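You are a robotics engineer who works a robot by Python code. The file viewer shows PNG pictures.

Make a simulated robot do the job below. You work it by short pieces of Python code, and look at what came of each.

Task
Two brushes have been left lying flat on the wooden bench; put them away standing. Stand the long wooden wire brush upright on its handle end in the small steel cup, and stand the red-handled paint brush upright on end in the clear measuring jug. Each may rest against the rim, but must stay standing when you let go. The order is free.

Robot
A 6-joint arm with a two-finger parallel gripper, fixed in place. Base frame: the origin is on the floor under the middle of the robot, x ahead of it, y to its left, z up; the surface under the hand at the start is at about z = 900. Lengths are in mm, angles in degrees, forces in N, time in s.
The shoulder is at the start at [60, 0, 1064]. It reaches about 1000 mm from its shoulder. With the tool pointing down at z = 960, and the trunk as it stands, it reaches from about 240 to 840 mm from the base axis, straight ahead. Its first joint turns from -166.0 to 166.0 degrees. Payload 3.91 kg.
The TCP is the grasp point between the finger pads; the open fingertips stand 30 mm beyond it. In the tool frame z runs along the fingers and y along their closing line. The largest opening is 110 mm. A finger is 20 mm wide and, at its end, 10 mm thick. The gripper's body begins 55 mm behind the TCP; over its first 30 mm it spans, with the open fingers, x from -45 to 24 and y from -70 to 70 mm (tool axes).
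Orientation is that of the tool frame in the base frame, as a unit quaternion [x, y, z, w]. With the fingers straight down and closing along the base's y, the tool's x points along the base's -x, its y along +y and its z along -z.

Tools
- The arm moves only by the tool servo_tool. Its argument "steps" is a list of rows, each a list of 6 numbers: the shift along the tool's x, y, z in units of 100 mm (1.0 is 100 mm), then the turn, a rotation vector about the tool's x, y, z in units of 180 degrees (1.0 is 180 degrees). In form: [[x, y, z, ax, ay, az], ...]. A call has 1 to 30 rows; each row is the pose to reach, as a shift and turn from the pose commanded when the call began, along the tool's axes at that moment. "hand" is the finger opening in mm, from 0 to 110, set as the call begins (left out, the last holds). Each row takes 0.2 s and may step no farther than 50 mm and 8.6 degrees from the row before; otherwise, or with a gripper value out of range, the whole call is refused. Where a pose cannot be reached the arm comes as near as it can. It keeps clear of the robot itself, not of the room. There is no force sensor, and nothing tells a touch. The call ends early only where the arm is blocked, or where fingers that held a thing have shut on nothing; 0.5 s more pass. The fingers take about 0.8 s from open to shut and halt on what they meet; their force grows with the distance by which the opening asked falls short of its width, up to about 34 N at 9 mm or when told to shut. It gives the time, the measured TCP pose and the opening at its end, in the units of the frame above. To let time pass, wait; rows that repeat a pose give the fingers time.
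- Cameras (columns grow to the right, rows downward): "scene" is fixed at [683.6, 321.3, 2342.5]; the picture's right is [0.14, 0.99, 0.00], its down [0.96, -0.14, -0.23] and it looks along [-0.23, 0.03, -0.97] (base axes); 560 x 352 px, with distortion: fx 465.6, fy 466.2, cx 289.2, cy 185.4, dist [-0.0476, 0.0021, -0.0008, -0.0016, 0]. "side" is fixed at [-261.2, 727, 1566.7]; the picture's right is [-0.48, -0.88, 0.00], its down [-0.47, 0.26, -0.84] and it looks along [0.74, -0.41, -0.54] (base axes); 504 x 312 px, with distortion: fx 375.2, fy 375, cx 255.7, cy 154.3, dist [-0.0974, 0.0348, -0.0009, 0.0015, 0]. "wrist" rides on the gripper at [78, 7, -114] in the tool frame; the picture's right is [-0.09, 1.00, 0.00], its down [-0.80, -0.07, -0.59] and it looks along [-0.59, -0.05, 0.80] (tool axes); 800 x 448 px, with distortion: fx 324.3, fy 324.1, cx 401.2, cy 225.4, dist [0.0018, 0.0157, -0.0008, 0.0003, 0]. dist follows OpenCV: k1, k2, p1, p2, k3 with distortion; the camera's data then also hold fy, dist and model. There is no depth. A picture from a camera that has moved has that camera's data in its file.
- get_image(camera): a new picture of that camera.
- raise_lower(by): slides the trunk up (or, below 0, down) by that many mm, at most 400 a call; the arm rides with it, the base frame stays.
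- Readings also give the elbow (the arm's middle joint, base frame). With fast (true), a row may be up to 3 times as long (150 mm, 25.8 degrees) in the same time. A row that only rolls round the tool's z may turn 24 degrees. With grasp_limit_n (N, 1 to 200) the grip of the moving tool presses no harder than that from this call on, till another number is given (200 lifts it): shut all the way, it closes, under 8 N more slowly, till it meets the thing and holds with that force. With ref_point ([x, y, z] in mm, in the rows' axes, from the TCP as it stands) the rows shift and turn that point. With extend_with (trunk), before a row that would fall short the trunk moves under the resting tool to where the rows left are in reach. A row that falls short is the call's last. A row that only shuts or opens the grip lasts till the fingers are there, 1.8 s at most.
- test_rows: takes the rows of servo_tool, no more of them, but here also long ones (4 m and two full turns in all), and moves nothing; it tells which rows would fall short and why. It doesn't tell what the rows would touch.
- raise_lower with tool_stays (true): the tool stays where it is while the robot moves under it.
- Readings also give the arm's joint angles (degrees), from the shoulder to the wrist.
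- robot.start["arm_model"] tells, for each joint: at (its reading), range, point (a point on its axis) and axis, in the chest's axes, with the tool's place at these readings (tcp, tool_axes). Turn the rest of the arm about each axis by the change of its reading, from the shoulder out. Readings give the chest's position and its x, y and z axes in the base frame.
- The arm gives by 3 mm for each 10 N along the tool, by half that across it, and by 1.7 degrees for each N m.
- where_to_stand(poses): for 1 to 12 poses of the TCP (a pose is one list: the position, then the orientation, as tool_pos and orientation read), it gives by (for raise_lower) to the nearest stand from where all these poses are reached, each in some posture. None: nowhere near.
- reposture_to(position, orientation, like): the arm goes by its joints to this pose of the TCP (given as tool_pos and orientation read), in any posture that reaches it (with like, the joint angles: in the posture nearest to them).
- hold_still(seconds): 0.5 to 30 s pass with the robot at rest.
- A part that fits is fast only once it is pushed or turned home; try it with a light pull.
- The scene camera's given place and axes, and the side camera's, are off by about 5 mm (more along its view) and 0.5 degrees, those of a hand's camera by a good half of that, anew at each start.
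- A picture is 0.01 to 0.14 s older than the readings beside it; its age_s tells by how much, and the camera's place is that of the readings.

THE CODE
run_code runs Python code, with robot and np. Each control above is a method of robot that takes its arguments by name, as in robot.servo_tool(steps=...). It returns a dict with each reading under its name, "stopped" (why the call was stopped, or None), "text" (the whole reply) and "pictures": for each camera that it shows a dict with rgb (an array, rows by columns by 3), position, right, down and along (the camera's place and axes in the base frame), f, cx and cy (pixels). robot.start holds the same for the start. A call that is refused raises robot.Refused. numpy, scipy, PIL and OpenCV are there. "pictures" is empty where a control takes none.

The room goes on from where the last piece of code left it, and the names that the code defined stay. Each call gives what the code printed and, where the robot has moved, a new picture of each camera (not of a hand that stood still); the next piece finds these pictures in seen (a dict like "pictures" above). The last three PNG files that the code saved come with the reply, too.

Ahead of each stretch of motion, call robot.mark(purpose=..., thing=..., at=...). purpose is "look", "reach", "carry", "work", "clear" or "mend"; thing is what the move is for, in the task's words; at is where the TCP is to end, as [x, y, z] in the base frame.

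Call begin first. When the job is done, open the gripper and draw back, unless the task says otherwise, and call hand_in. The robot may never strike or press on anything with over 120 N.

Request:
begin()

```text
The code runs in /workdir/runs/start0.
clock: 0.0
tool_pos: [467.3, 375.1, 1334.3]
orientation: [0.0, 1.0, -0.001, 0.0]
finger_gap: 110.1
joint angles: [-49.3, 33.4, 0.0, 34.3, 0.0, 112.2, 49.3]
elbow: [187.2, 146.1, 1449.4]
trunk travel left (down, up): [-479.0, 61.0]
chest position: [0.9, 2.4, 1064.7]
chest axes: [[1.0, 0.0004, -0.0007], [-0.0004, 1.0, -0.0013], [0.0007, 0.0013, 1.0]]
at 0 s; pictures: scene, wrist, side
```

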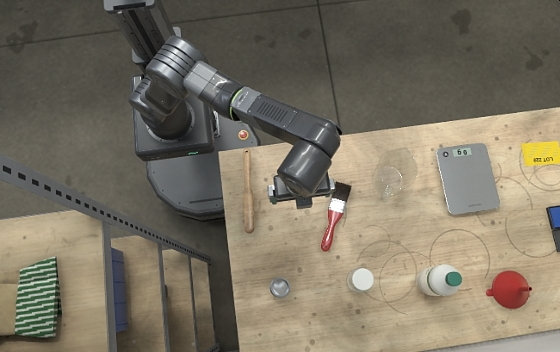

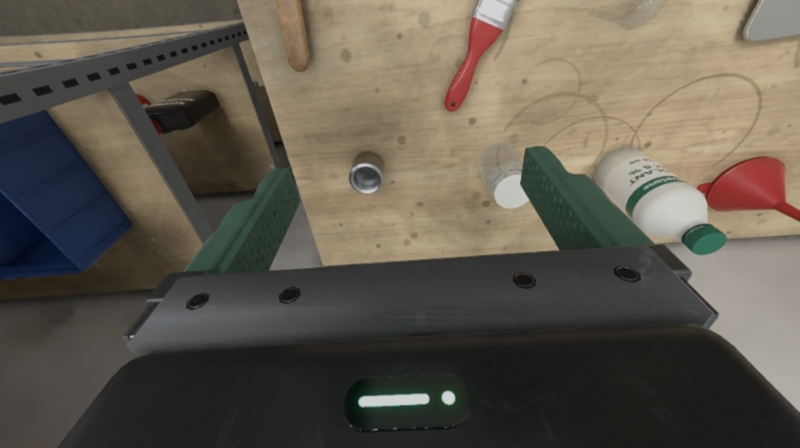

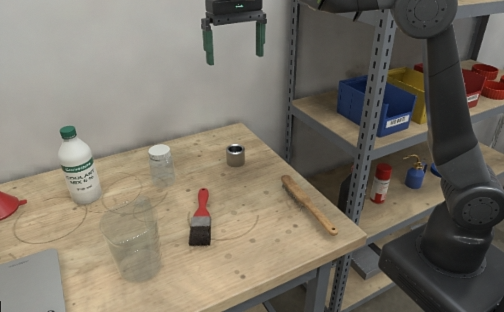

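```python
import numpy as np, cv2
from PIL import Image
s=robot.start
print({k:v for k,v in s.items() if k not in('pictures',)})
for k,p in s['pictures'].items():
    print(k,{a:b for a,b in p.items() if a!='rgb'})
    Image.fromarray(p['rgb']).save(f'start_{k}.png')
def crop(p,box,sc,name):
    im=Image.fromarray(p['rgb']).crop(box)
    im=im.resize((int(im.width*sc),int(im.height*sc)),Image.BICUBIC); im.save(name)
P=s['pictures']
crop(P['scene'],(220,130,450,320),5,'a.png')
crop(P['side'],(80,120,370,300),4,'b.png')
crop(P['wrist'],(240,0,700,230),3,'c.png')
```

```text
{'stopped': None, 'text': 'clock: 0.0\ntool_pos: [467.3, 375.1, 1334.3]\norientation: [0.0, 1.0, -0.001, 0.0]\nfinger_gap: 110.1\njoint angles: [-49.3, 33.4, 0.0, 34.3, 0.0, 112.2, 49.3]\nelbow: [187.2, 146.1, 1449.4]\ntrunk travel left (down, up): [-479.0, 61.0]\nchest position: [0.9, 2.4, 1064.7]\nchest axes: [[1.0, 0.0004, -0.0007], [-0.0004, 1.0, -0.0013], [0.0007, 0.0013, 1.0]]', 'clock': 0.0, 'tool_pos': [467.3, 375.1, 1334.3], 'orientation': [0.0, 1.0, -0.001, 0.0], 'finger_gap': 110.1, 'joint angles': [-49.3, 33.4, 0.0, 34.3, 0.0, 112.2, 49.3], 'elbow': [187.2, 146.1, 1449.4], 'trunk travel left (down, up)': [-479.0, 61.0], 'chest position': [0.9, 2.4, 1064.7], 'chest axes': [[1.0, 0.0004, -0.0007], [-0.0004, 1.0, -0.0013], [0.0007, 0.0013, 1.0]], 'arm_model': {'at': [-49.28, 33.44, 0.0, 34.34, 0.02, 112.21, 49.29], 'range': [[-164.0, 164.0], [-84.0, 118.0], [0.0, 0.0], [2.0, 152.0], [-164.0, 164.0], [-115.0, 115.0], [-172.0, 172.0]], 'point': [[59.4, -1.2, -179.8], [59.2, -1.4, 0.2], [105.5, 52.3, 107.9], [186.3, 146.0, 386.8], [268.2, 241.1, 384.3], [465.3, 370.3, 477.2], [465.4, 370.4, 407.2]], 'axis': [[0.0007, 0.0013, -1.0], [-0.7579, 0.6524, 0.0003], [0.0, 0.0, 0.0], [-0.7579, 0.6524, 0.0003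], [0.6037, 0.7011, 0.3796], [-0.7579, 0.6523, 0.0006], [0.0007, 0.0017, -1.0]], 'slides': [False, False, False, False, False, False, False], 'tcp': [465.5, 370.7, 272.2], 'tool_axes': [[-1.0, 0.0002, -0.0007], [0.0002, 1.0, 0.0017], [0.0007, 0.0017, -1.0]]}}
scene {'position': array([ 683.6,  321.3, 2342.5]), 'right': array([0.145 , 0.9894, 0.    ]), 'down': array([ 0.9633, -0.1412, -0.2284]), 'along': array([-0.226 ,  0.0331, -0.9736]), 'f': 465.6, 'cx': 289.2, 'cy': 185.4, 'fy': 466.2, 'dist': array([-0.0476,  0.0021, -0.0008, -0.0016,  0.    ]), 'model': 'radial', 'age_s': 0.04}
wrist {'position': array([ 390.4,  381.2, 1448. ]), 'right': array([ 0.0864,  0.9962, -0.0018]), 'down': array([ 0.8009, -0.0684,  0.5949]), 'along': array([ 0.5926, -0.0528, -0.8038]), 'f': 324.3, 'cx': 401.2, 'cy': 225.4, 'fy': 324.1, 'dist': array([ 0.0018,  0.0157, -0.0008,  0.0003,  0.    ]), 'model': 'radial', 'age_s': 0.023}
side {'position': array([-261.2,  727. , 1566.7]), 'right': array([-0.482 , -0.8762,  0.    ]), 'down': array([-0.4691,  0.258 , -0.8446]), 'along': array([ 0.74  , -0.4071, -0.5354]), 'f': 375.2, 'cx': 255.7, 'cy': 154.3, 'fy': 375.0, 'dist': array([-0.0974,  0.0348, -0.0009,  0.0015,  0.    ]), 'model': 'radial', 'age_s': 0.046}
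at 0 s; pictures: a.png, b.png, c.png
```

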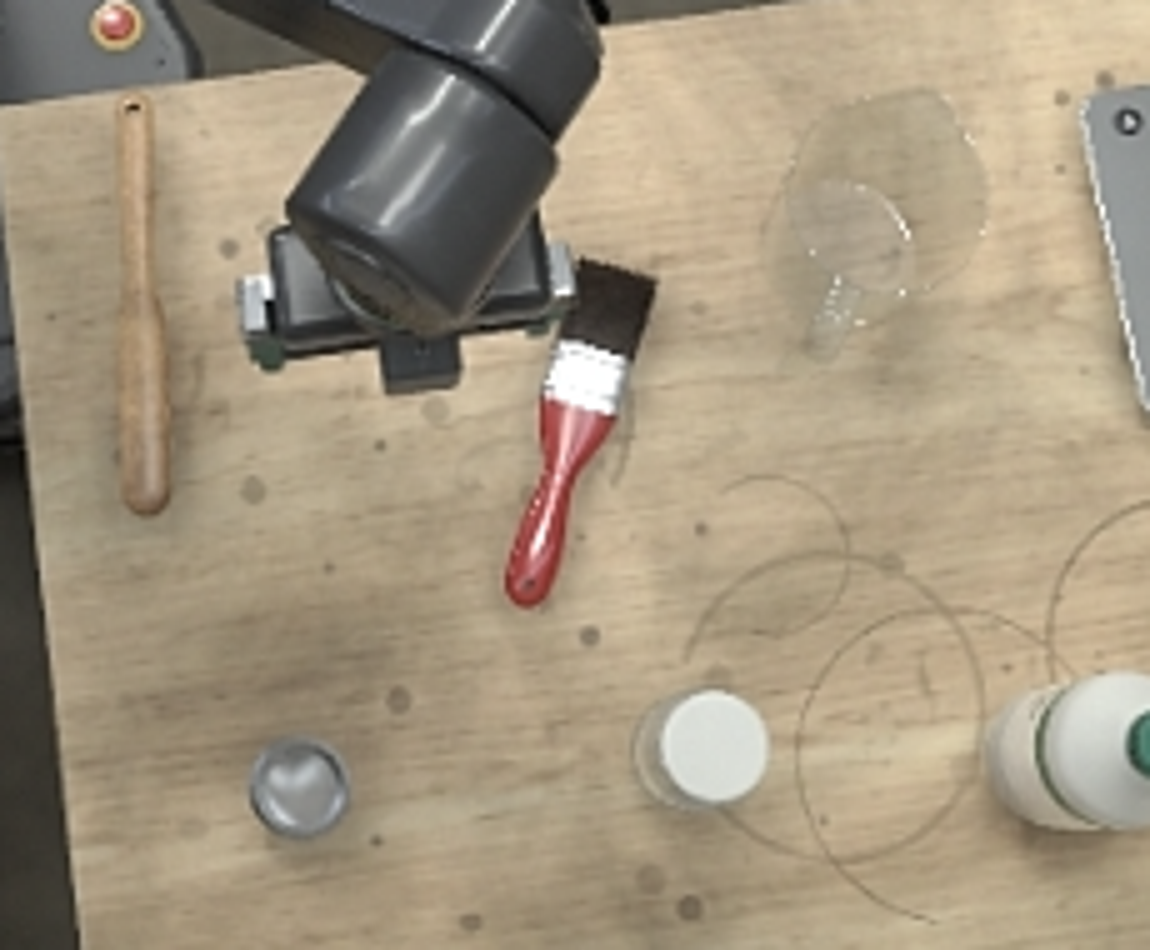

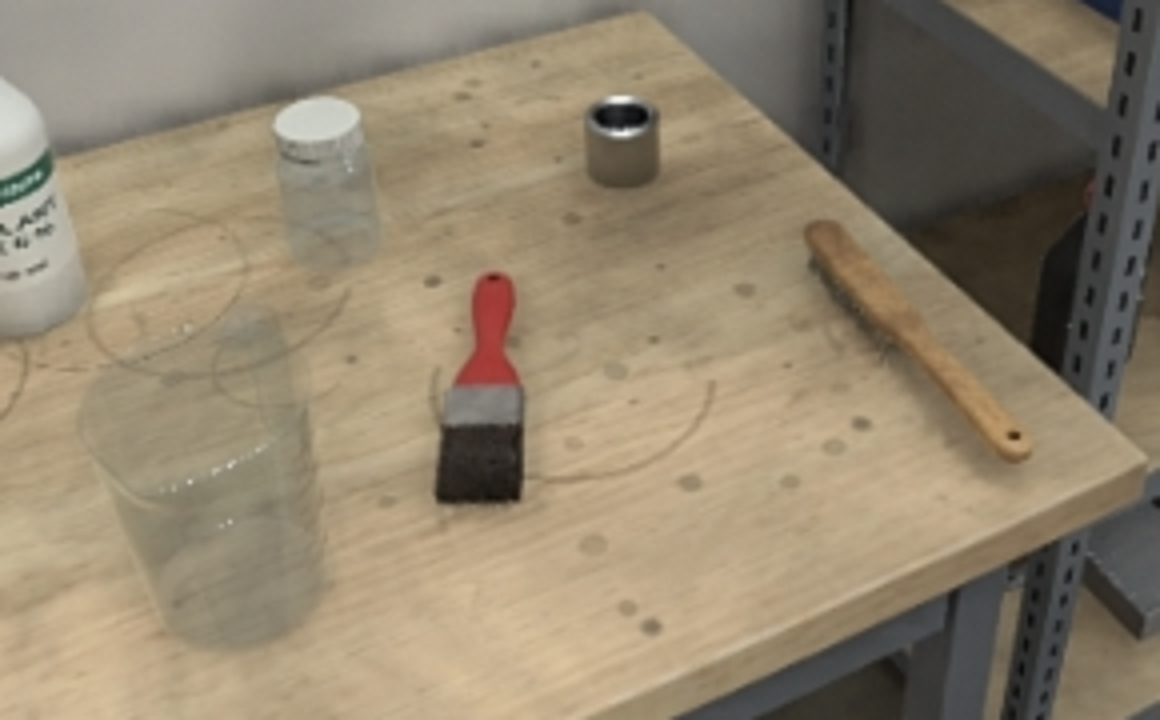

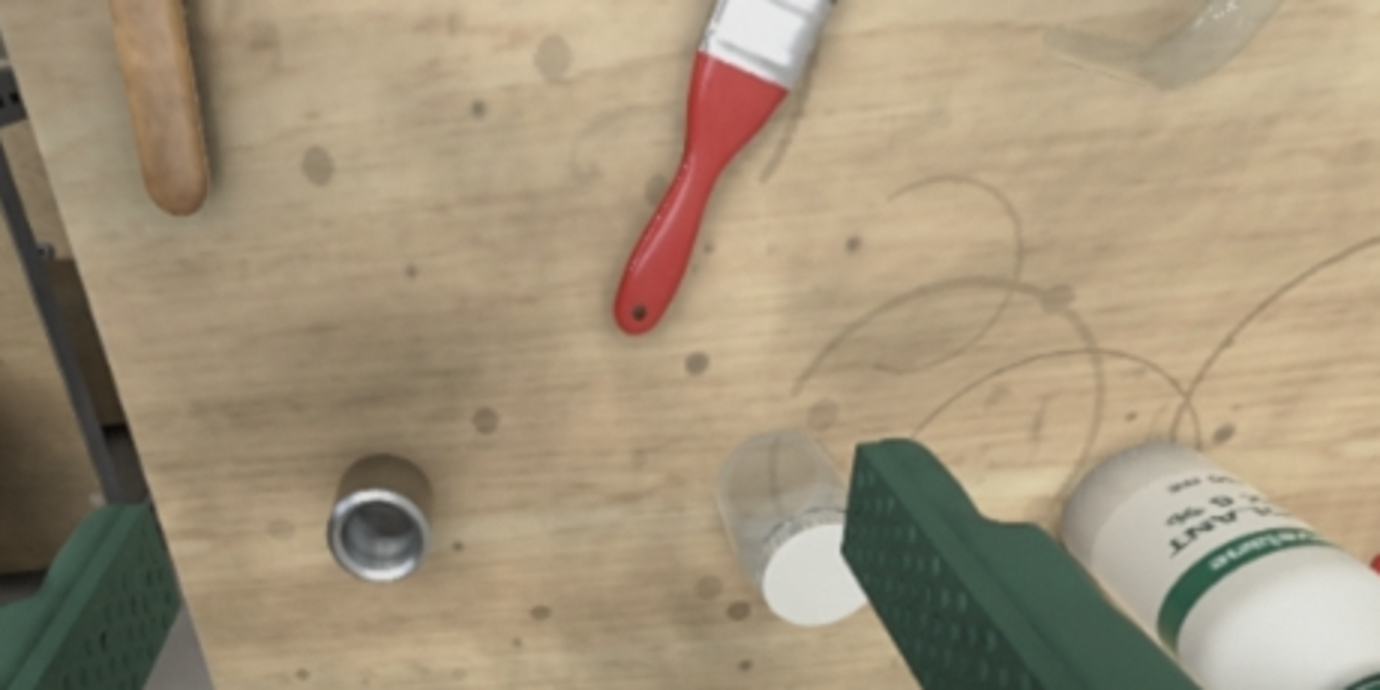

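```python
from scipy.spatial.transform import Rotation as Rot
def Kd(p):
    return np.array([[p['f'],0,p['cx']],[0,p.get('fy',p['f']),p['cy']],[0,0,1.]]), np.array(p['dist'],float)
def RC(p):
    M=np.array([p['right'],p['down'],p['along']],float).T
    u,_,vt=np.linalg.svd(M); return u@vt
def ray(p,uv):
    K,d=Kd(p)
    x=cv2.undistortPoints(np.array([[uv]],float),K,d)[0,0]
    v=RC(p)@np.array([x[0],x[1],1]); return np.array(p['position'],float),v/np.linalg.norm(v)
def onz(p,uv,z):
    o,v=ray(p,uv); return o+v*(z-o[2])/v[2]
def proj(p,X):
    K,d=Kd(p); X=np.atleast_2d(np.array(X,float))
    Xc=(X-p['position'])@RC(p)
    return cv2.projectPoints(Xc,np.zeros(3),np.zeros(3),K,d)[0][:,0,:]
def tri(obs):
    A=np.zeros((3,3));b=np.zeros(3);rs=[]
    for p,uv in obs:
        o,v=ray(p,uv);M=np.eye(3)-np.outer(v,v);A+=M;b+=M@o;rs.append((o,M))
    X=np.linalg.solve(A,b)
    return X,[round(float(np.linalg.norm(M@(X-o))),1) for o,M in rs]
np.set_printoptions(precision=1,suppress=True)
A=lambda x,y:(220+(x+.5)/5-.5,130+(y+.5)/5-.5)
B=lambda x,y:(80+(x+.5)/4-.5,120+(y+.5)/4-.5)
C=lambda x,y:(240+(x+.5)/3-.5,0+(y+.5)/3-.5)
sc,sd,wr=P['scene'],P['side'],P['wrist']
pts={'dot1':[A(590,635),B(432,281),C(697,363)],
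'dot2':[A(399,699),B(572,218),C(485,420)],
'dot3':[A(253,489),B(744,290),C(317,165)],
'dot4':[A(436,411),B(615,371),C(552,58)],
'dot5':[A(701,528),B(351,359),C(853,243)],
'dot6':[A(380,445),B(654,340),C(478,108)],
'dot7':[A(690,908),None,C(738,610)],
'dot8':[A(229,247),B(861,424),None],
'pb hole':[A(530,584),B(493,278),C(639,313)],
'cup top':[A(299,789),B(622,116),C(380,535)],
'jar top':[A(715,745),B(318,120),C(815,574)],
'wb hole':[A(133,106),B(1014,436),None],
'wb tip':[A(146,514),B(815,224),C(181,213)],
'pb fer L':[A(543,398),B(521,385),C(700,52)],
'pb fer R':[A(616,416),B(453,385),C(790,91)],
}
for k,v in pts.items():
    obs=[(p,uv) for p,uv in zip((sc,sd,wr),v) if uv is not None]
    print(k,*tri(obs),[onz(p,uv,900)[:2] for p,uv in obs])
```

```text
dot1 [590.1 485.1 895.1] [2.6, 1.7, 3.6] [array([592.9, 485.3]), array([586.5, 485.9]), array([584.6, 483.8])]
dot2 [612.1 362.3 896.4] [2.0, 1.4, 3.0] [array([614.1, 363.1]), array([609.6, 363.7]), array([607.6, 361.6])]
dot3 [470.7 290.7 897.5] [2.6, 1.1, 3.6] [array([473.1, 292.3]), array([469.1, 292.8]), array([467.6, 288.8])]
dot4 [437.  410.9 896.3] [3.9, 1.2, 4.6] [array([441. , 412.7]), array([434.8, 412.3]), array([432.6, 408.6])]
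dot5 [534.1 564.6 895.3] [3.5, 1.8, 4.5] [array([537.9, 564.7]), array([531.1, 564.8]), array([528.3, 562.4])]
dot6 [453.7 373.2 896. ] [3.3, 0.9, 3.7] [array([457.2, 374.7]), array([450.8, 374.7]), array([449.9, 371.8])]
dot7 [763.5 520.9 884.7] [1.0, 1.0] [array([762.8, 517.8]), array([753.3, 518.1])]
dot8 [315.5 296.8 897.5] [1.7, 1.7] [array([317. , 298.2]), array([312.7, 296.8])]
pb hole [554.8 450.9 909.5] [3.2, 1.6, 3.5] [array([556.6, 453.7]), array([568.7, 445.6]), array([554.2, 450.9])]
cup top [657.6 295.8 943.9] [1.8, 1.7, 3.0] [array([658.7, 295. ]), array([725.7, 264. ]), array([677.3, 288.9])]
jar top [ 669.1  532.  1003.9] [2.2, 2.0, 3.3] [array([670. , 549.8]), array([845.1, 494.4]), array([729.7, 565.9])]
wb hole [226.4 249.6 939. ] [1.9, 1.9] [array([214.8, 249.2]), array([255.9, 218. ])]
wb tip [481.2 224.9 927. ] [2.0, 1.2, 3.1] [array([479. , 224.3]), array([513.2, 204.7]), array([483.5, 214.5])]
pb fer L [440.2 477.9 909.4] [4.3, 1.4, 4.6] [array([442.6, 480.7]), array([452. , 473.1]), array([436.5, 478.4])]
pb fer R [458.7 519.7 912.7] [4.8, 2.6, 3.9] [array([460.6, 524.3]), array([473.4, 512.9]), array([456.2, 522.4])]
at 0 s; pictures: none, as the robot has not moved
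```

```python
def avg(cam,n=8):
    ps=[robot.get_image(camera=cam)['pictures'][cam] for i in range(n)]
    p=dict(ps[-1]); p['rgbf']=np.mean([q['rgb'].astype(float) for q in ps],0); p['rgb']=p['rgbf'].round().astype(np.uint8); return p
sc0=avg('scene');sd0=avg('side');wr0=avg('wrist',4)
def zoom(p,box,sc,name=None,gain=1,lines=(),grid=10):
    im=p.get('rgbf',p['rgb']).astype(np.float32)[box[1]:box[3],box[0]:box[2]]
    m=im.mean((0,1)); 
    if gain!=1: im=(im-m)*gain+128
    im=cv2.resize(im,None,fx=sc,fy=sc,interpolation=cv2.INTER_CUBIC).clip(0,255).astype(np.uint8).copy()
    T=lambda uv:((np.array(uv)-box[:2]+.5)*sc-.5)
    if grid:
        for u in range(-(-box[0]//grid)*grid,box[2],grid):
            x=int(T((u,0))[0]); cv2.line(im,(x,0),(x,8),(255,255,0),1); cv2.putText(im,str(u),(x-12,20),0,.38,(255,255,0),1)
        for v in range(-(-box[1]//grid)*grid,box[3],grid):
            y=int(T((0,v))[1]); cv2.line(im,(0,y),(8,y),(255,255,0),1); cv2.putText(im,str(v),(10,y+4),0,.38,(255,255,0),1)
    for L in lines:
        q=T(proj(p,L))
        for a in q: cv2.circle(im,(int(round(a[0])),int(round(a[1]))),2 if len(q)<8 else 1,(0,255,255),-1)
    if name: Image.fromarray(im).save(name)
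    return im
zoom(sc0,(360,135,435,215),11,'a.png',3.5)
zoom(sd0,(85,185,180,295),9,'b.png',3)
zoom(sd0,(265,160,355,250),11,'c.png',1)
```

```text
at 0 s; pictures: a.png, b.png, c.png
```

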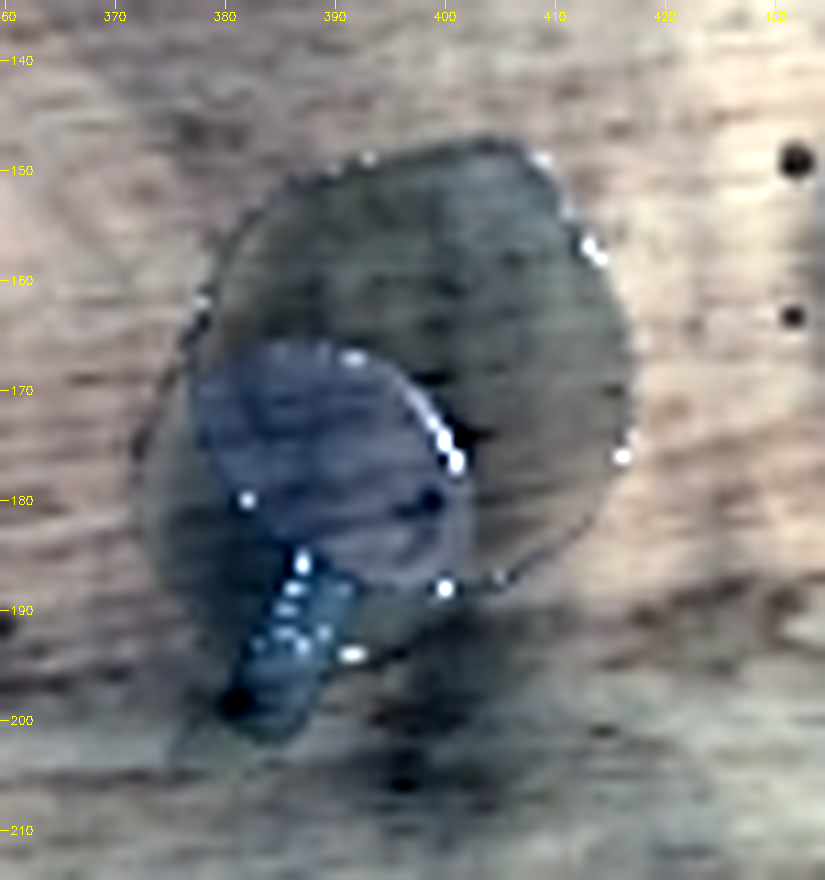

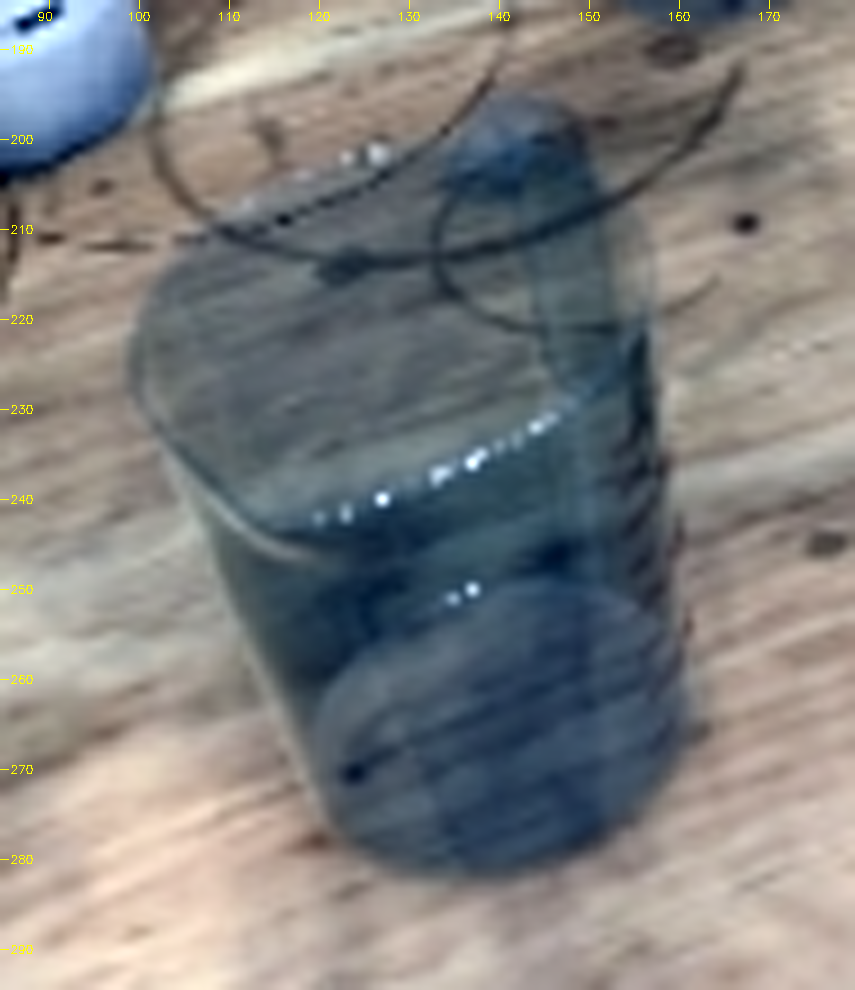

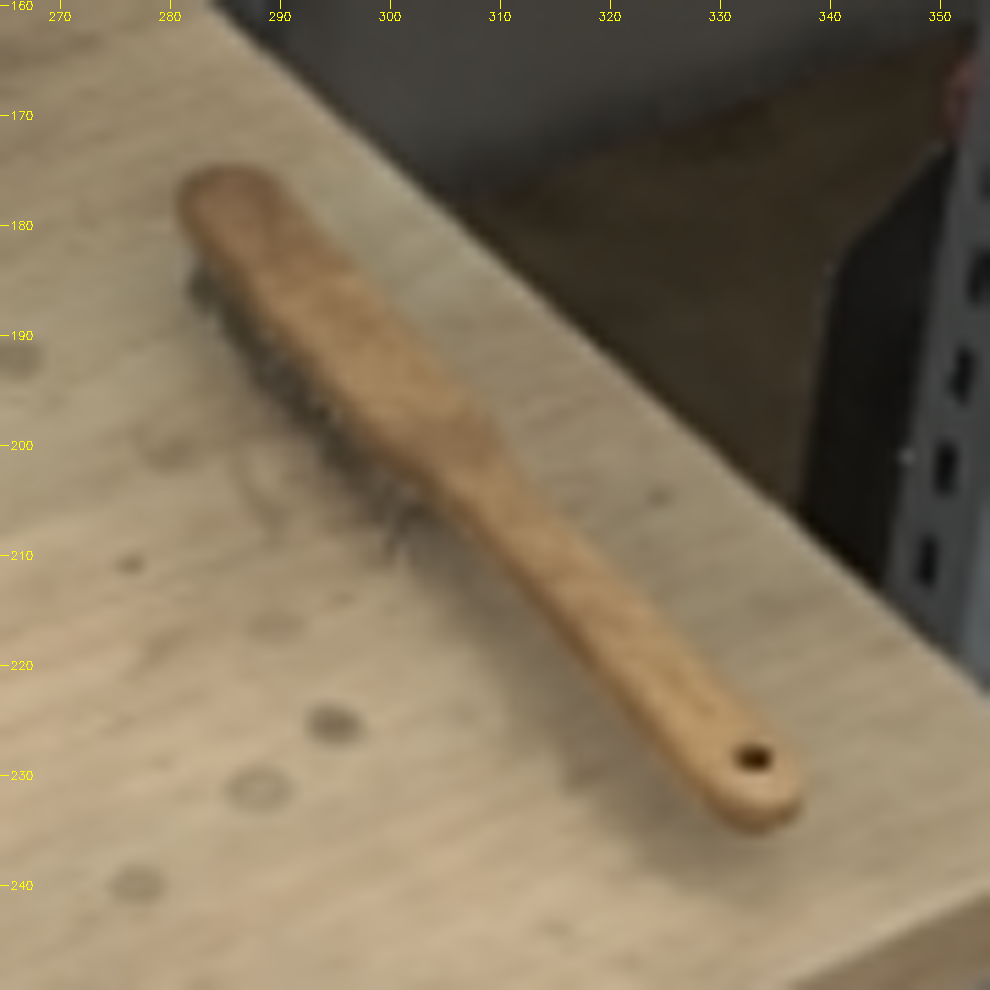

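```python
from scipy.optimize import least_squares
def Z(box,sc): return lambda x,y:(box[0]+(x+.5)/sc-.5,box[1]+(y+.5)/sc-.5)
za=Z((360,135),11); zb=Z((85,185),9)
def circ(c,r,n=60):
    t=np.linspace(0,2*np.pi,n,endpoint=False); return np.c_[c[0]+r*np.cos(t),c[1]+r*np.sin(t),np.full(n,c[2])]
def fitcirc(obs,x0):
    def f(x): return [np.linalg.norm(onz(p,uv,x[2])[:2]-x[:2])-x[3] for p,uv in obs]
    r=least_squares(f,x0); return r.x,r.fun
rim=[(sc0,za(*q)) for q in [(203,303),(240,225),(300,178),(190,400),(205,450),(247,510),(310,560),(445,588),(500,578),(580,530),(625,457),(636,370),(615,285)]]+[(sd0,zb(*q)) for q in [(128,360),(160,280),(245,205),(350,157),(650,240),(650,320),(600,385),(145,420)]]
jr,e=fitcirc(rim,[350,700,1040,58]);print(jr,e)
bot=[(sc0,za(*q)) for q in [(290,342),(355,357),(420,400),(458,460),(470,520),(352,672),(140,520),(160,590),(205,650),(200,370)]]+[(sd0,zb(*q)) for q in [(312,740),(330,820),(400,865),(480,880),(590,845),(670,775),(690,700),(640,610),(540,578),(400,630)]]
jb,e=fitcirc(bot,[350,700,900,45]);print(jb,e)
zoom(sc0,(265,272,296,303),24,'a.png',1.5)
zoom(sd0,(220,138,252,172),24,'b.png',1.5)
zoom(wr0,(340,145,395,200),16,'c.png',1.5)
```

```text
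[ 375.6  682.8 1038.8   59.8] [-2.9 -1.  -0.5 -0.7 -0.5 -1.1 -0.8 -0.4  0.4  1.4  1.3  0.9  1.5 -1.5
 -1.5 -0.8  1.4  2.6  3.   1.  -1.7]
[377.4 681.6 894.8  49.2] [ 0.7  0.3  0.9  1.4  2.   1.9 -3.3 -1.5  2.  -0.3 -1.9 -2.2 -2.2  0.7
  1.   1.5 -0.  -0.   1.8 -2.6]
at 0 s; pictures: a.png, b.png, c.png
```

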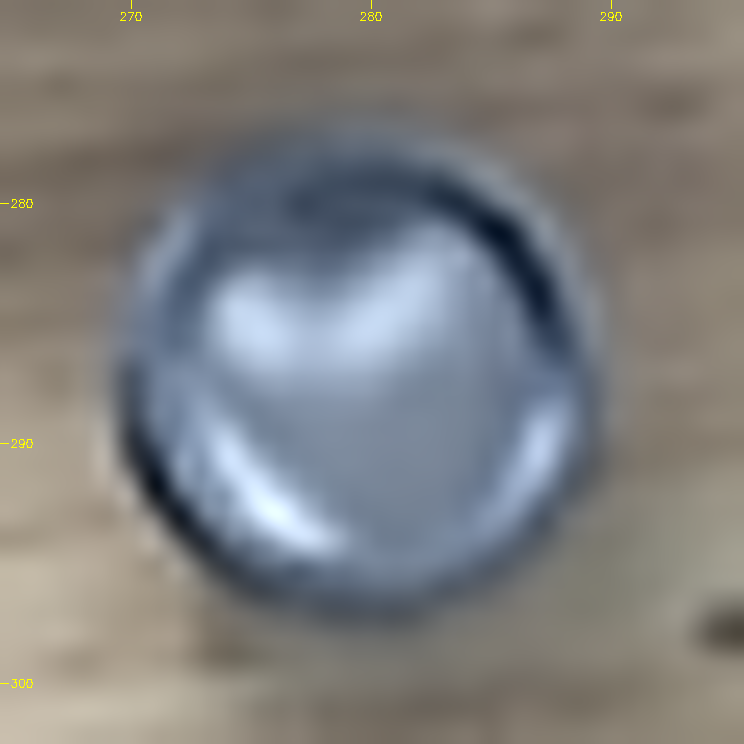

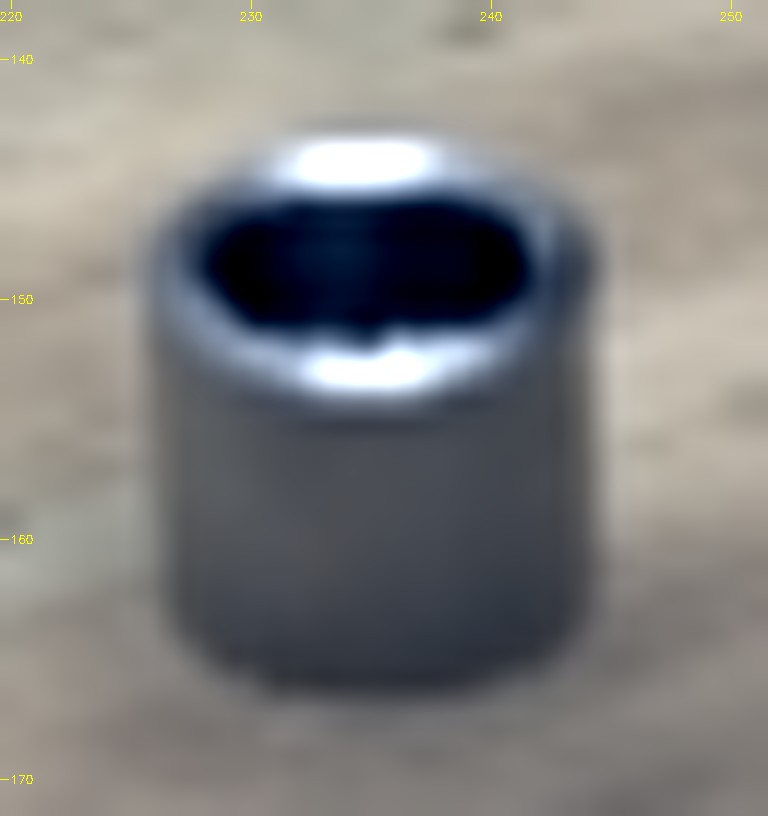

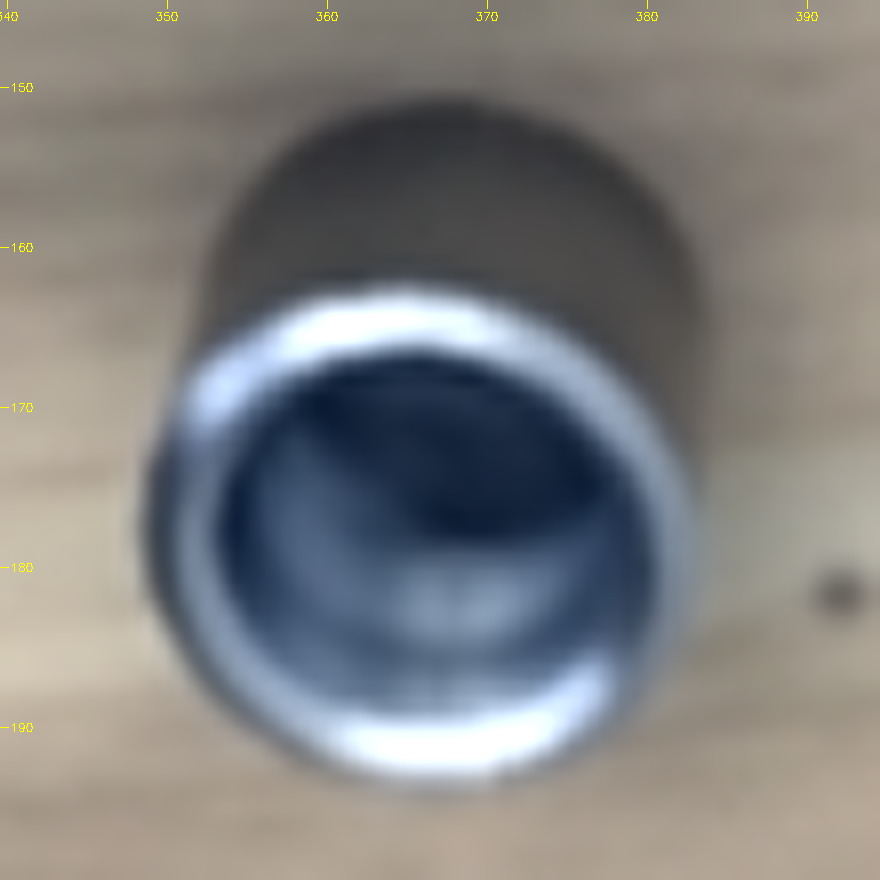

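```python
def ortho(p,x0,x1,y0,y1,z,res=1.):
    xs=np.arange(x0,x1,res);ys=np.arange(y0,y1,res)
    X,Y=np.meshgrid(xs,ys,indexing='ij')
    W=np.c_[X.ravel(),Y.ravel(),np.full(X.size,z)]
    Xc=(W-p['position'])@RC(p); x=Xc[:,0]/Xc[:,2];y=Xc[:,1]/Xc[:,2]
    k1,k2,p1,p2,k3=p['dist'];r2=x*x+y*y;g=1+k1*r2+k2*r2*r2
    u=(x*g+2*p1*x*y+p2*(r2+2*x*x))*p['f']+p['cx'];v=(y*g+p1*(r2+2*y*y)+2*p2*x*y)*p['fy']+p['cy']
    u[Xc[:,2]<=0]=-10
    return cv2.remap(p.get('rgbf',p['rgb']).astype(np.float32),u.reshape(X.shape).astype(np.float32),v.reshape(X.shape).astype(np.float32),cv2.INTER_CUBIC).clip(0,255)
def gridim(im,x0,y0,res,step=50):
    im=im.astype(np.uint8).copy()
    for x in range(int(-(-x0//step)*step),int(x0+im.shape[0]*res),step):
        r=int(round((x-x0)/res));cv2.line(im,(0,r),(8,r),(0,0,255),1);cv2.putText(im,str(x),(10,r+4),0,.38,(0,0,255),1)
    for y in range(int(-(-y0//step)*step),int(y0+im.shape[1]*res),step):
        c=int(round((y-y0)/res));cv2.line(im,(c,0),(c,8),(0,0,255),1);cv2.putText(im,str(y),(c-12,20),0,.38,(0,0,255),1)
    return im
for n,p in zip('abc',(sc0,sd0,wr0)):
    Image.fromarray(gridim(ortho(p,180,880,120,900,897,0.7),180,120,.7)).save(n+'.png')
```

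```text
at 0 s; pictures: a.png, b.png, c.png
```

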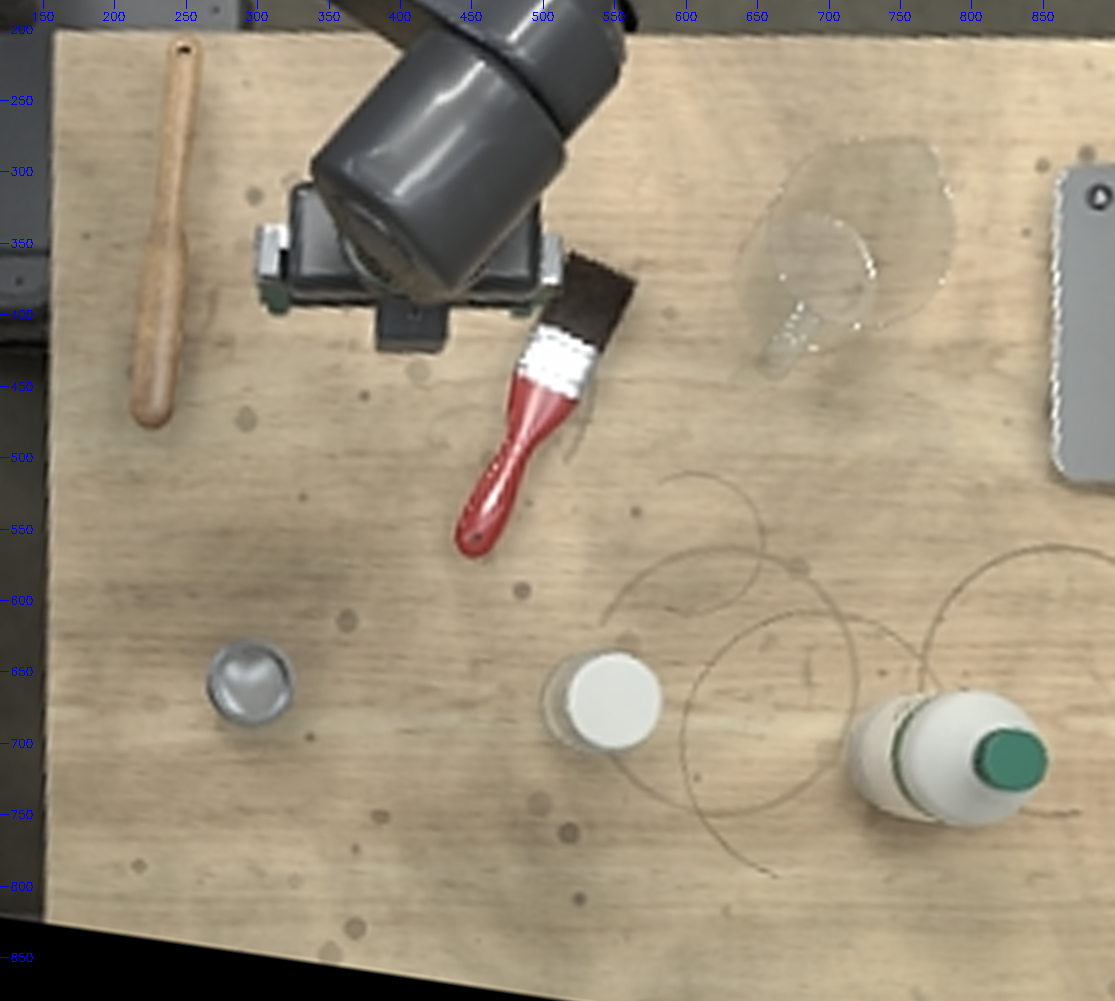

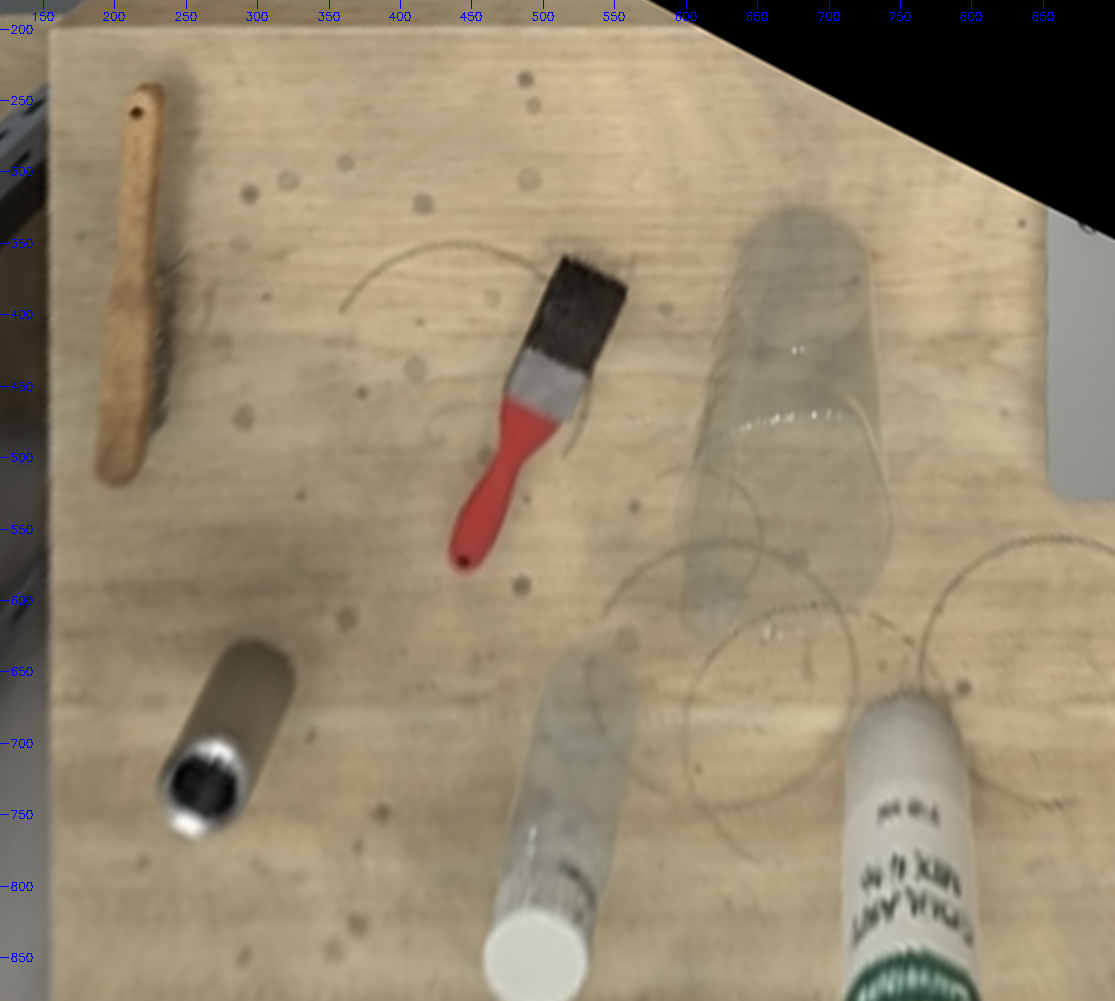

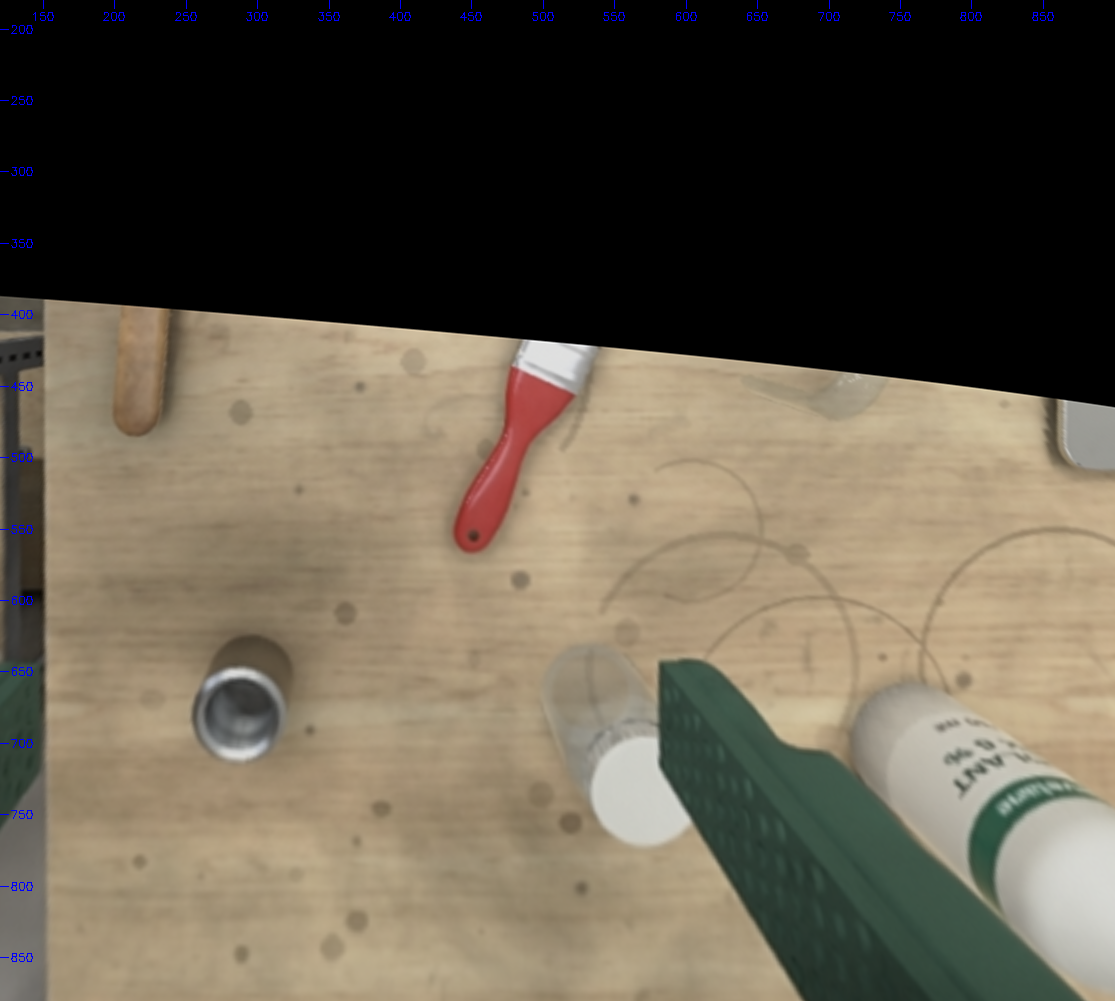

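```python
def vline(obs):
    A_=[];b_=[]
    for p,uv in obs:
        o,v=ray(p,uv);n=np.array([-v[1],v[0]]);n/=np.linalg.norm(n);A_.append(n);b_.append(n@o[:2])
    return np.linalg.lstsq(np.array(A_),np.array(b_),rcond=None)[0]
print('post',vline([(sc0,(10,168)),(sd0,(385,40)),(wr0,(10,100))]))
dots=np.array([(590,485),(612,362),(471,291),(437,411),(534,564),(454,373),(760,519),(316,296),(526,331),(694,337),(749,387),(771,369),(785,218),(827,369),(805,526),(740,499),(848,290),(659,794),(235,488),(253,493),(323,416),(307,322),(293,362),(305,490),(389,464),(388,306),(338,836),(844,352)],float)
def finddot(p,xy,z=897,R=9):
    res=.5;W=22
    im=ortho(p,xy[0]-W,xy[0]+W,xy[1]-W,xy[1]+W,z,res)
    g=im.mean(2)
    med=np.median(g)
    c=im[12:-12,12:-12]
    if g[8:-8,8:-8].min()<0.45*med or med<70: return None
    ratio=c[...,0]/(c[...,2]+1)
    if ratio.min()<1.08 or ratio.max()>1.75: return None
    d=(cv2.GaussianBlur(g,(0,0),14)-cv2.GaussianBlur(g,(0,0),6.5))/med
    n=g.shape[0];ii,jj=np.mgrid[:g.shape[0],:g.shape[1]]
    rr=np.hypot(ii-W/res,jj-W/res)*res
    dd=np.where(rr<R,d,-1);i,j=np.unravel_index(dd.argmax(),d.shape)
    if rr[i,j]>R-1 or d[i,j]<0.025: return None
    w=np.clip(d-0.6*d[i,j],0,None)*(np.hypot(ii-i,jj-j)<16)
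    X=np.array([xy[0]-W+res*(w*ii).sum()/w.sum(),xy[1]-W+res*(w*jj).sum()/w.sum(),z])
    return proj(p,X)[0]
def corr(p,c):
    q=dict(p);M=RC(p);q['position']=np.array(p['position'],float)+M@c[:3]
    M2=M@Rot.from_rotvec(np.radians(c[3:6])).as_matrix()
    q['right'],q['down'],q['along']=M2.T;return q
views=[];cal={k:np.zeros(6) for k in('scene','side','wrist')};zb0=897.
def addview(name,p):
    o={}
    for i,d in enumerate(dots):
        uv=finddot(corr(p,cal[name]),d,zb0)
        if uv is not None:o[i]=uv
    views.append((name,p,o));print(name,len(o),list(o))
extra=[]  # (camname,p,uv,X known)
def BA():
    global zb0
    names=['scene','side','wrist']
    sig={'scene':[4,4,7,.4,.4,.4],'side':[4,4,7,.4,.4,.4],'wrist':[2.2,2.2,3.5,.25,.25,.25]}
    nv=len(views)
    def f(x):
        r=[];z=x[18];D=x[19:19+2*len(dots)].reshape(-1,2);V=x[19+2*len(dots):].reshape(-1,6)
        for k,n in enumerate(names): r+=list(x[6*k:6*k+6]/sig[n])
        r.append((z-900)/5); r+=list(((D-dots)/30).ravel())
        for vi,(n,p,o) in enumerate(views):
            k=names.index(n);q=corr(p,x[6*k:6*k+6]+(V[vi] if n=='wrist' else 0));ids=list(o)
            r+=list(V[vi]/[.5,.5,.5,.08,.08,.08])
            if ids: r+=list(((proj(q,np.c_[D[ids],np.full(len(ids),z)])-np.array([o[i] for i in ids]))/(.4 if n=='wrist' else .25)).ravel())
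        for n,p,uv,X,sg in extra:
            k=names.index(n);r+=list((proj(corr(p,x[6*k:6*k+6]),X)[0]-uv)/sg)
        return np.array(r)
    x0=np.r_[np.concatenate([cal[n] for n in names]),zb0,dots.ravel(),np.zeros(6*nv)]
    r=least_squares(f,x0,loss='soft_l1',f_scale=2)
    for k,n in enumerate(names): cal[n]=r.x[6*k:6*k+6];print(n,np.round(cal[n],2).tolist())
    zb0=r.x[18];dots[:]=r.x[19:19+2*len(dots)].reshape(-1,2)
    cov=np.linalg.inv(r.jac.T@r.jac)
    print('bench',zb0,'sd z,x,y',np.sqrt(np.diag(cov))[18:21],'rms',np.sqrt(np.mean(r.fun**2)),'max',abs(r.fun).max(),'dot0',dots[0])
    global VC; VC=r.x[19+2*len(dots):].reshape(-1,6)
def V(i):
    n,p,o=views[i];return corr(p,cal[n]+(VC[i] if n=='wrist' else 0))
addview('scene',sc0);addview('side',sd0);addview('wrist',wr0);BA()

am=s['arm_model']
q0=np.array(am['at']);AX=np.array(am['axis']);PT=np.array(am['point']);RG=np.array(am['range'])
chest=np.array(s['chest position']);CH=np.array(s['chest axes']).T
def fk(q,ch=None,full=False):
    ch=chest if ch is None else ch
    R=np.eye(3);t=np.zeros(3);js=[]
    for i in range(7):
        js.append(ch+CH@(R@PT[i]+t))
        if i==2: continue
        Ri=Rot.from_rotvec(AX[i]/np.linalg.norm(AX[i])*np.radians(q[i]-q0[i])).as_matrix()
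        t=t+R@(PT[i]-Ri@PT[i]);R=R@Ri
    p=ch+CH@(R@np.array(am['tcp'])+t);M=CH@R@np.array(am['tool_axes']).T
    return (p,M,np.array(js)) if full else (p,M)
idx=[0,1,3,4,5,6]
def ik(p,M,qs,ch=None):
    def f(x):
        q=np.zeros(7);q[idx]=x;a,b=fk(q,ch)
        return np.r_[a-p,300*Rot.from_matrix(b.T@M).as_rotvec()]
    r=least_squares(f,np.array(qs,float)[idx]);q=np.zeros(7);q[idx]=r.x;return q,np.linalg.norm(r.fun)
print(fk(s['joint angles'],full=True))
```

```text
post [453.8 -57.1]
scene 16 [0, 1, 2, 4, 5, 6, 7, 8, 9, 10, 11, 12, 13, 14, 15, 26]
side 26 [0, 1, 2, 3, 4, 5, 6, 7, 8, 9, 10, 11, 12, 13, 15, 16, 17, 18, 19, 20, 21, 22, 23, 24, 25, 27]
wrist 18 [0, 1, 2, 3, 4, 5, 6, 8, 9, 10, 11, 12, 13, 14, 15, 16, 17, 27]
scene [-0.36, -0.66, -0.33, 0.16, -0.15, -0.52]
side [0.17, 0.57, -0.59, 0.1, 0.1, -0.02]
wrist [0.27, 0.57, 1.15, -0.07, -0.05, 0.16]
bench 900.3018478313272 sd z,x,y [3.4 2.9 2.5] rms 0.2949512734005327 max 2.5155610302342666 dot0 [586.9 483.5]
(array([ 466.3,  373.7, 1336.7]), array([[-1., -0.,  0.],
       [-0.,  1.,  0.],
       [-0.,  0., -1.]]), array([[  60.2,    1. ,  884.9],
       [  60.1,    1. , 1064.9],
       [ 106.4,   54.8, 1172.5],
       [ 187.2,  148.8, 1451.3],
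       [ 269. ,  244. , 1448.8],
       [ 466. ,  373.3, 1541.7],
       [ 466.1,  373.4, 1471.7]]))
at 0 s; pictures: none, as the robot has not moved
```

```python
S,D,W=V(0),V(1),V(2)
for k in ['pb hole','cup top','wb hole','wb tip','pb fer L','pb fer R']:
    print(k,*tri([(p,uv) for p,uv in zip((S,D,W),pts[k]) if uv is not None]))
m={id(sc0):S,id(sd0):D}
jr,e=fitcirc([(m[id(p)],uv) for p,uv in rim],jr);print(jr,e)
jb,e=fitcirc([(m[id(p)],uv) for p,uv in bot],jb);print(jb,e)
z1=Z((265,272),24);z2=Z((220,138),24);z3=Z((340,145),16)
print('cup top',*tri([(S,z1(362,380)),(D,z2(368,266)),(W,z3(432,535))]))
print('cup inner',fitcirc([(W,z3(*q)) for q in [(218,530),(410,350),(660,560),(450,717),(290,395),(590,430),(280,660),(600,660)]]+[(D,z2(*q)) for q in [(195,265),(540,265),(365,195),(365,340)]],[655,295,950,23]))
print('cup base',fitcirc([(W,z3(*q)) for q in [(445,98),(250,195),(205,280),(620,165),(705,300)]]+[(D,z2(*q)) for q in [(375,700),(230,675),(520,675),(165,610),(595,600)]]+[(S,z1(*q)) for q in [(115,400),(605,400),(360,122)]],[655,295,900,30]))
a=gridim(ortho(S,190,510,190,290,935,.35),190,190,.35,20);b=gridim(ortho(D,190,510,190,290,940,.35),190,190,.35,20);c=gridim(ortho(W,190,510,190,290,935,.35),190,190,.35,20)
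Image.fromarray(np.hstack([a,b,c])).save('a.png')
Image.fromarray(np.hstack([gridim(ortho(p,340,580,420,570,910,.35),340,420,.35,20) for p in (S,D,W)])).save('b.png')
zoom(sd0,(185,0,285,75),10,'c.png')
# finger tip in the tool frame
R0=Rot.from_quat(s['orientation']).as_matrix();p0=np.array(s['tool_pos'])
for uv,y in [(C(858,445),55),(C(842,550),55),(C(152,503),-55),(C(182,603),-55)]:
    o,v=ray(W,uv);o=R0.T@(o-p0);v=R0.T@v;print(o+v*(y-o[1])/v[1],o+v*(30-o[2])/v[2])
```

```text
pb hole [551.8 449.7 914.5] [1.1, 0.6, 0.5]
cup top [654.5 295.7 948.4] [0.8, 1.0, 1.6]
wb hole [223.9 246.7 941.3] [0.3, 0.3]
wb tip [479.7 224.3 929.6] [0.5, 0.5, 0.2]
pb fer L [438.  476.4 913.5] [0.6, 0.4, 0.5]
pb fer R [456.2 518.  917.2] [1.6, 2.0, 0.5]
[ 369.3  679.5 1044.5   59.6] [-1.6 -0.   0.2  0.6  0.7 -0.1 -0.2 -0.5 -0.1  0.5  0.  -0.4  0.3  0.2
 -0.3 -0.6  0.7  0.   0.9 -0.5  0.2]
[371.2 678.7 901.1  48.9] [ 1.5  0.3  0.2  0.   0.4  1.  -1.6 -0.3  2.6  1.3 -0.5 -0.9 -1.4  0.7
  0.1 -0.1 -1.8 -1.3  1.5 -1.7]
cup top [654.5 296.3 948.7] [0.8, 0.8, 1.5]
cup inner (array([652.7, 297.7, 950.9,  22. ]), array([ 1. ,  0.5,  2.6, -0.1,  0.2, -0. ,  1. ,  0.8, -0.1,  1.5, -3.7,
       -3.6]))
cup base (array([653.8, 295.7, 901.1,  30.1]), array([-0.1, -1.5, -1. , -0.3, -0.5, -0.3,  0.5,  0.7, -0.3, -0.7,  1.9,
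        0.1,  1.5]))
[14.  55.  20.3] [ 9.4 58.6 30. ]
[-3.5 55.  20.4] [-9.2 58.5 30. ]
[  8.2 -55.   33.3] [  9.7 -53.6  30. ]
[-10.8 -55.   32.3] [ -9.4 -54.   30. ]
at 0 s; pictures: a.png, b.png, c.png
```

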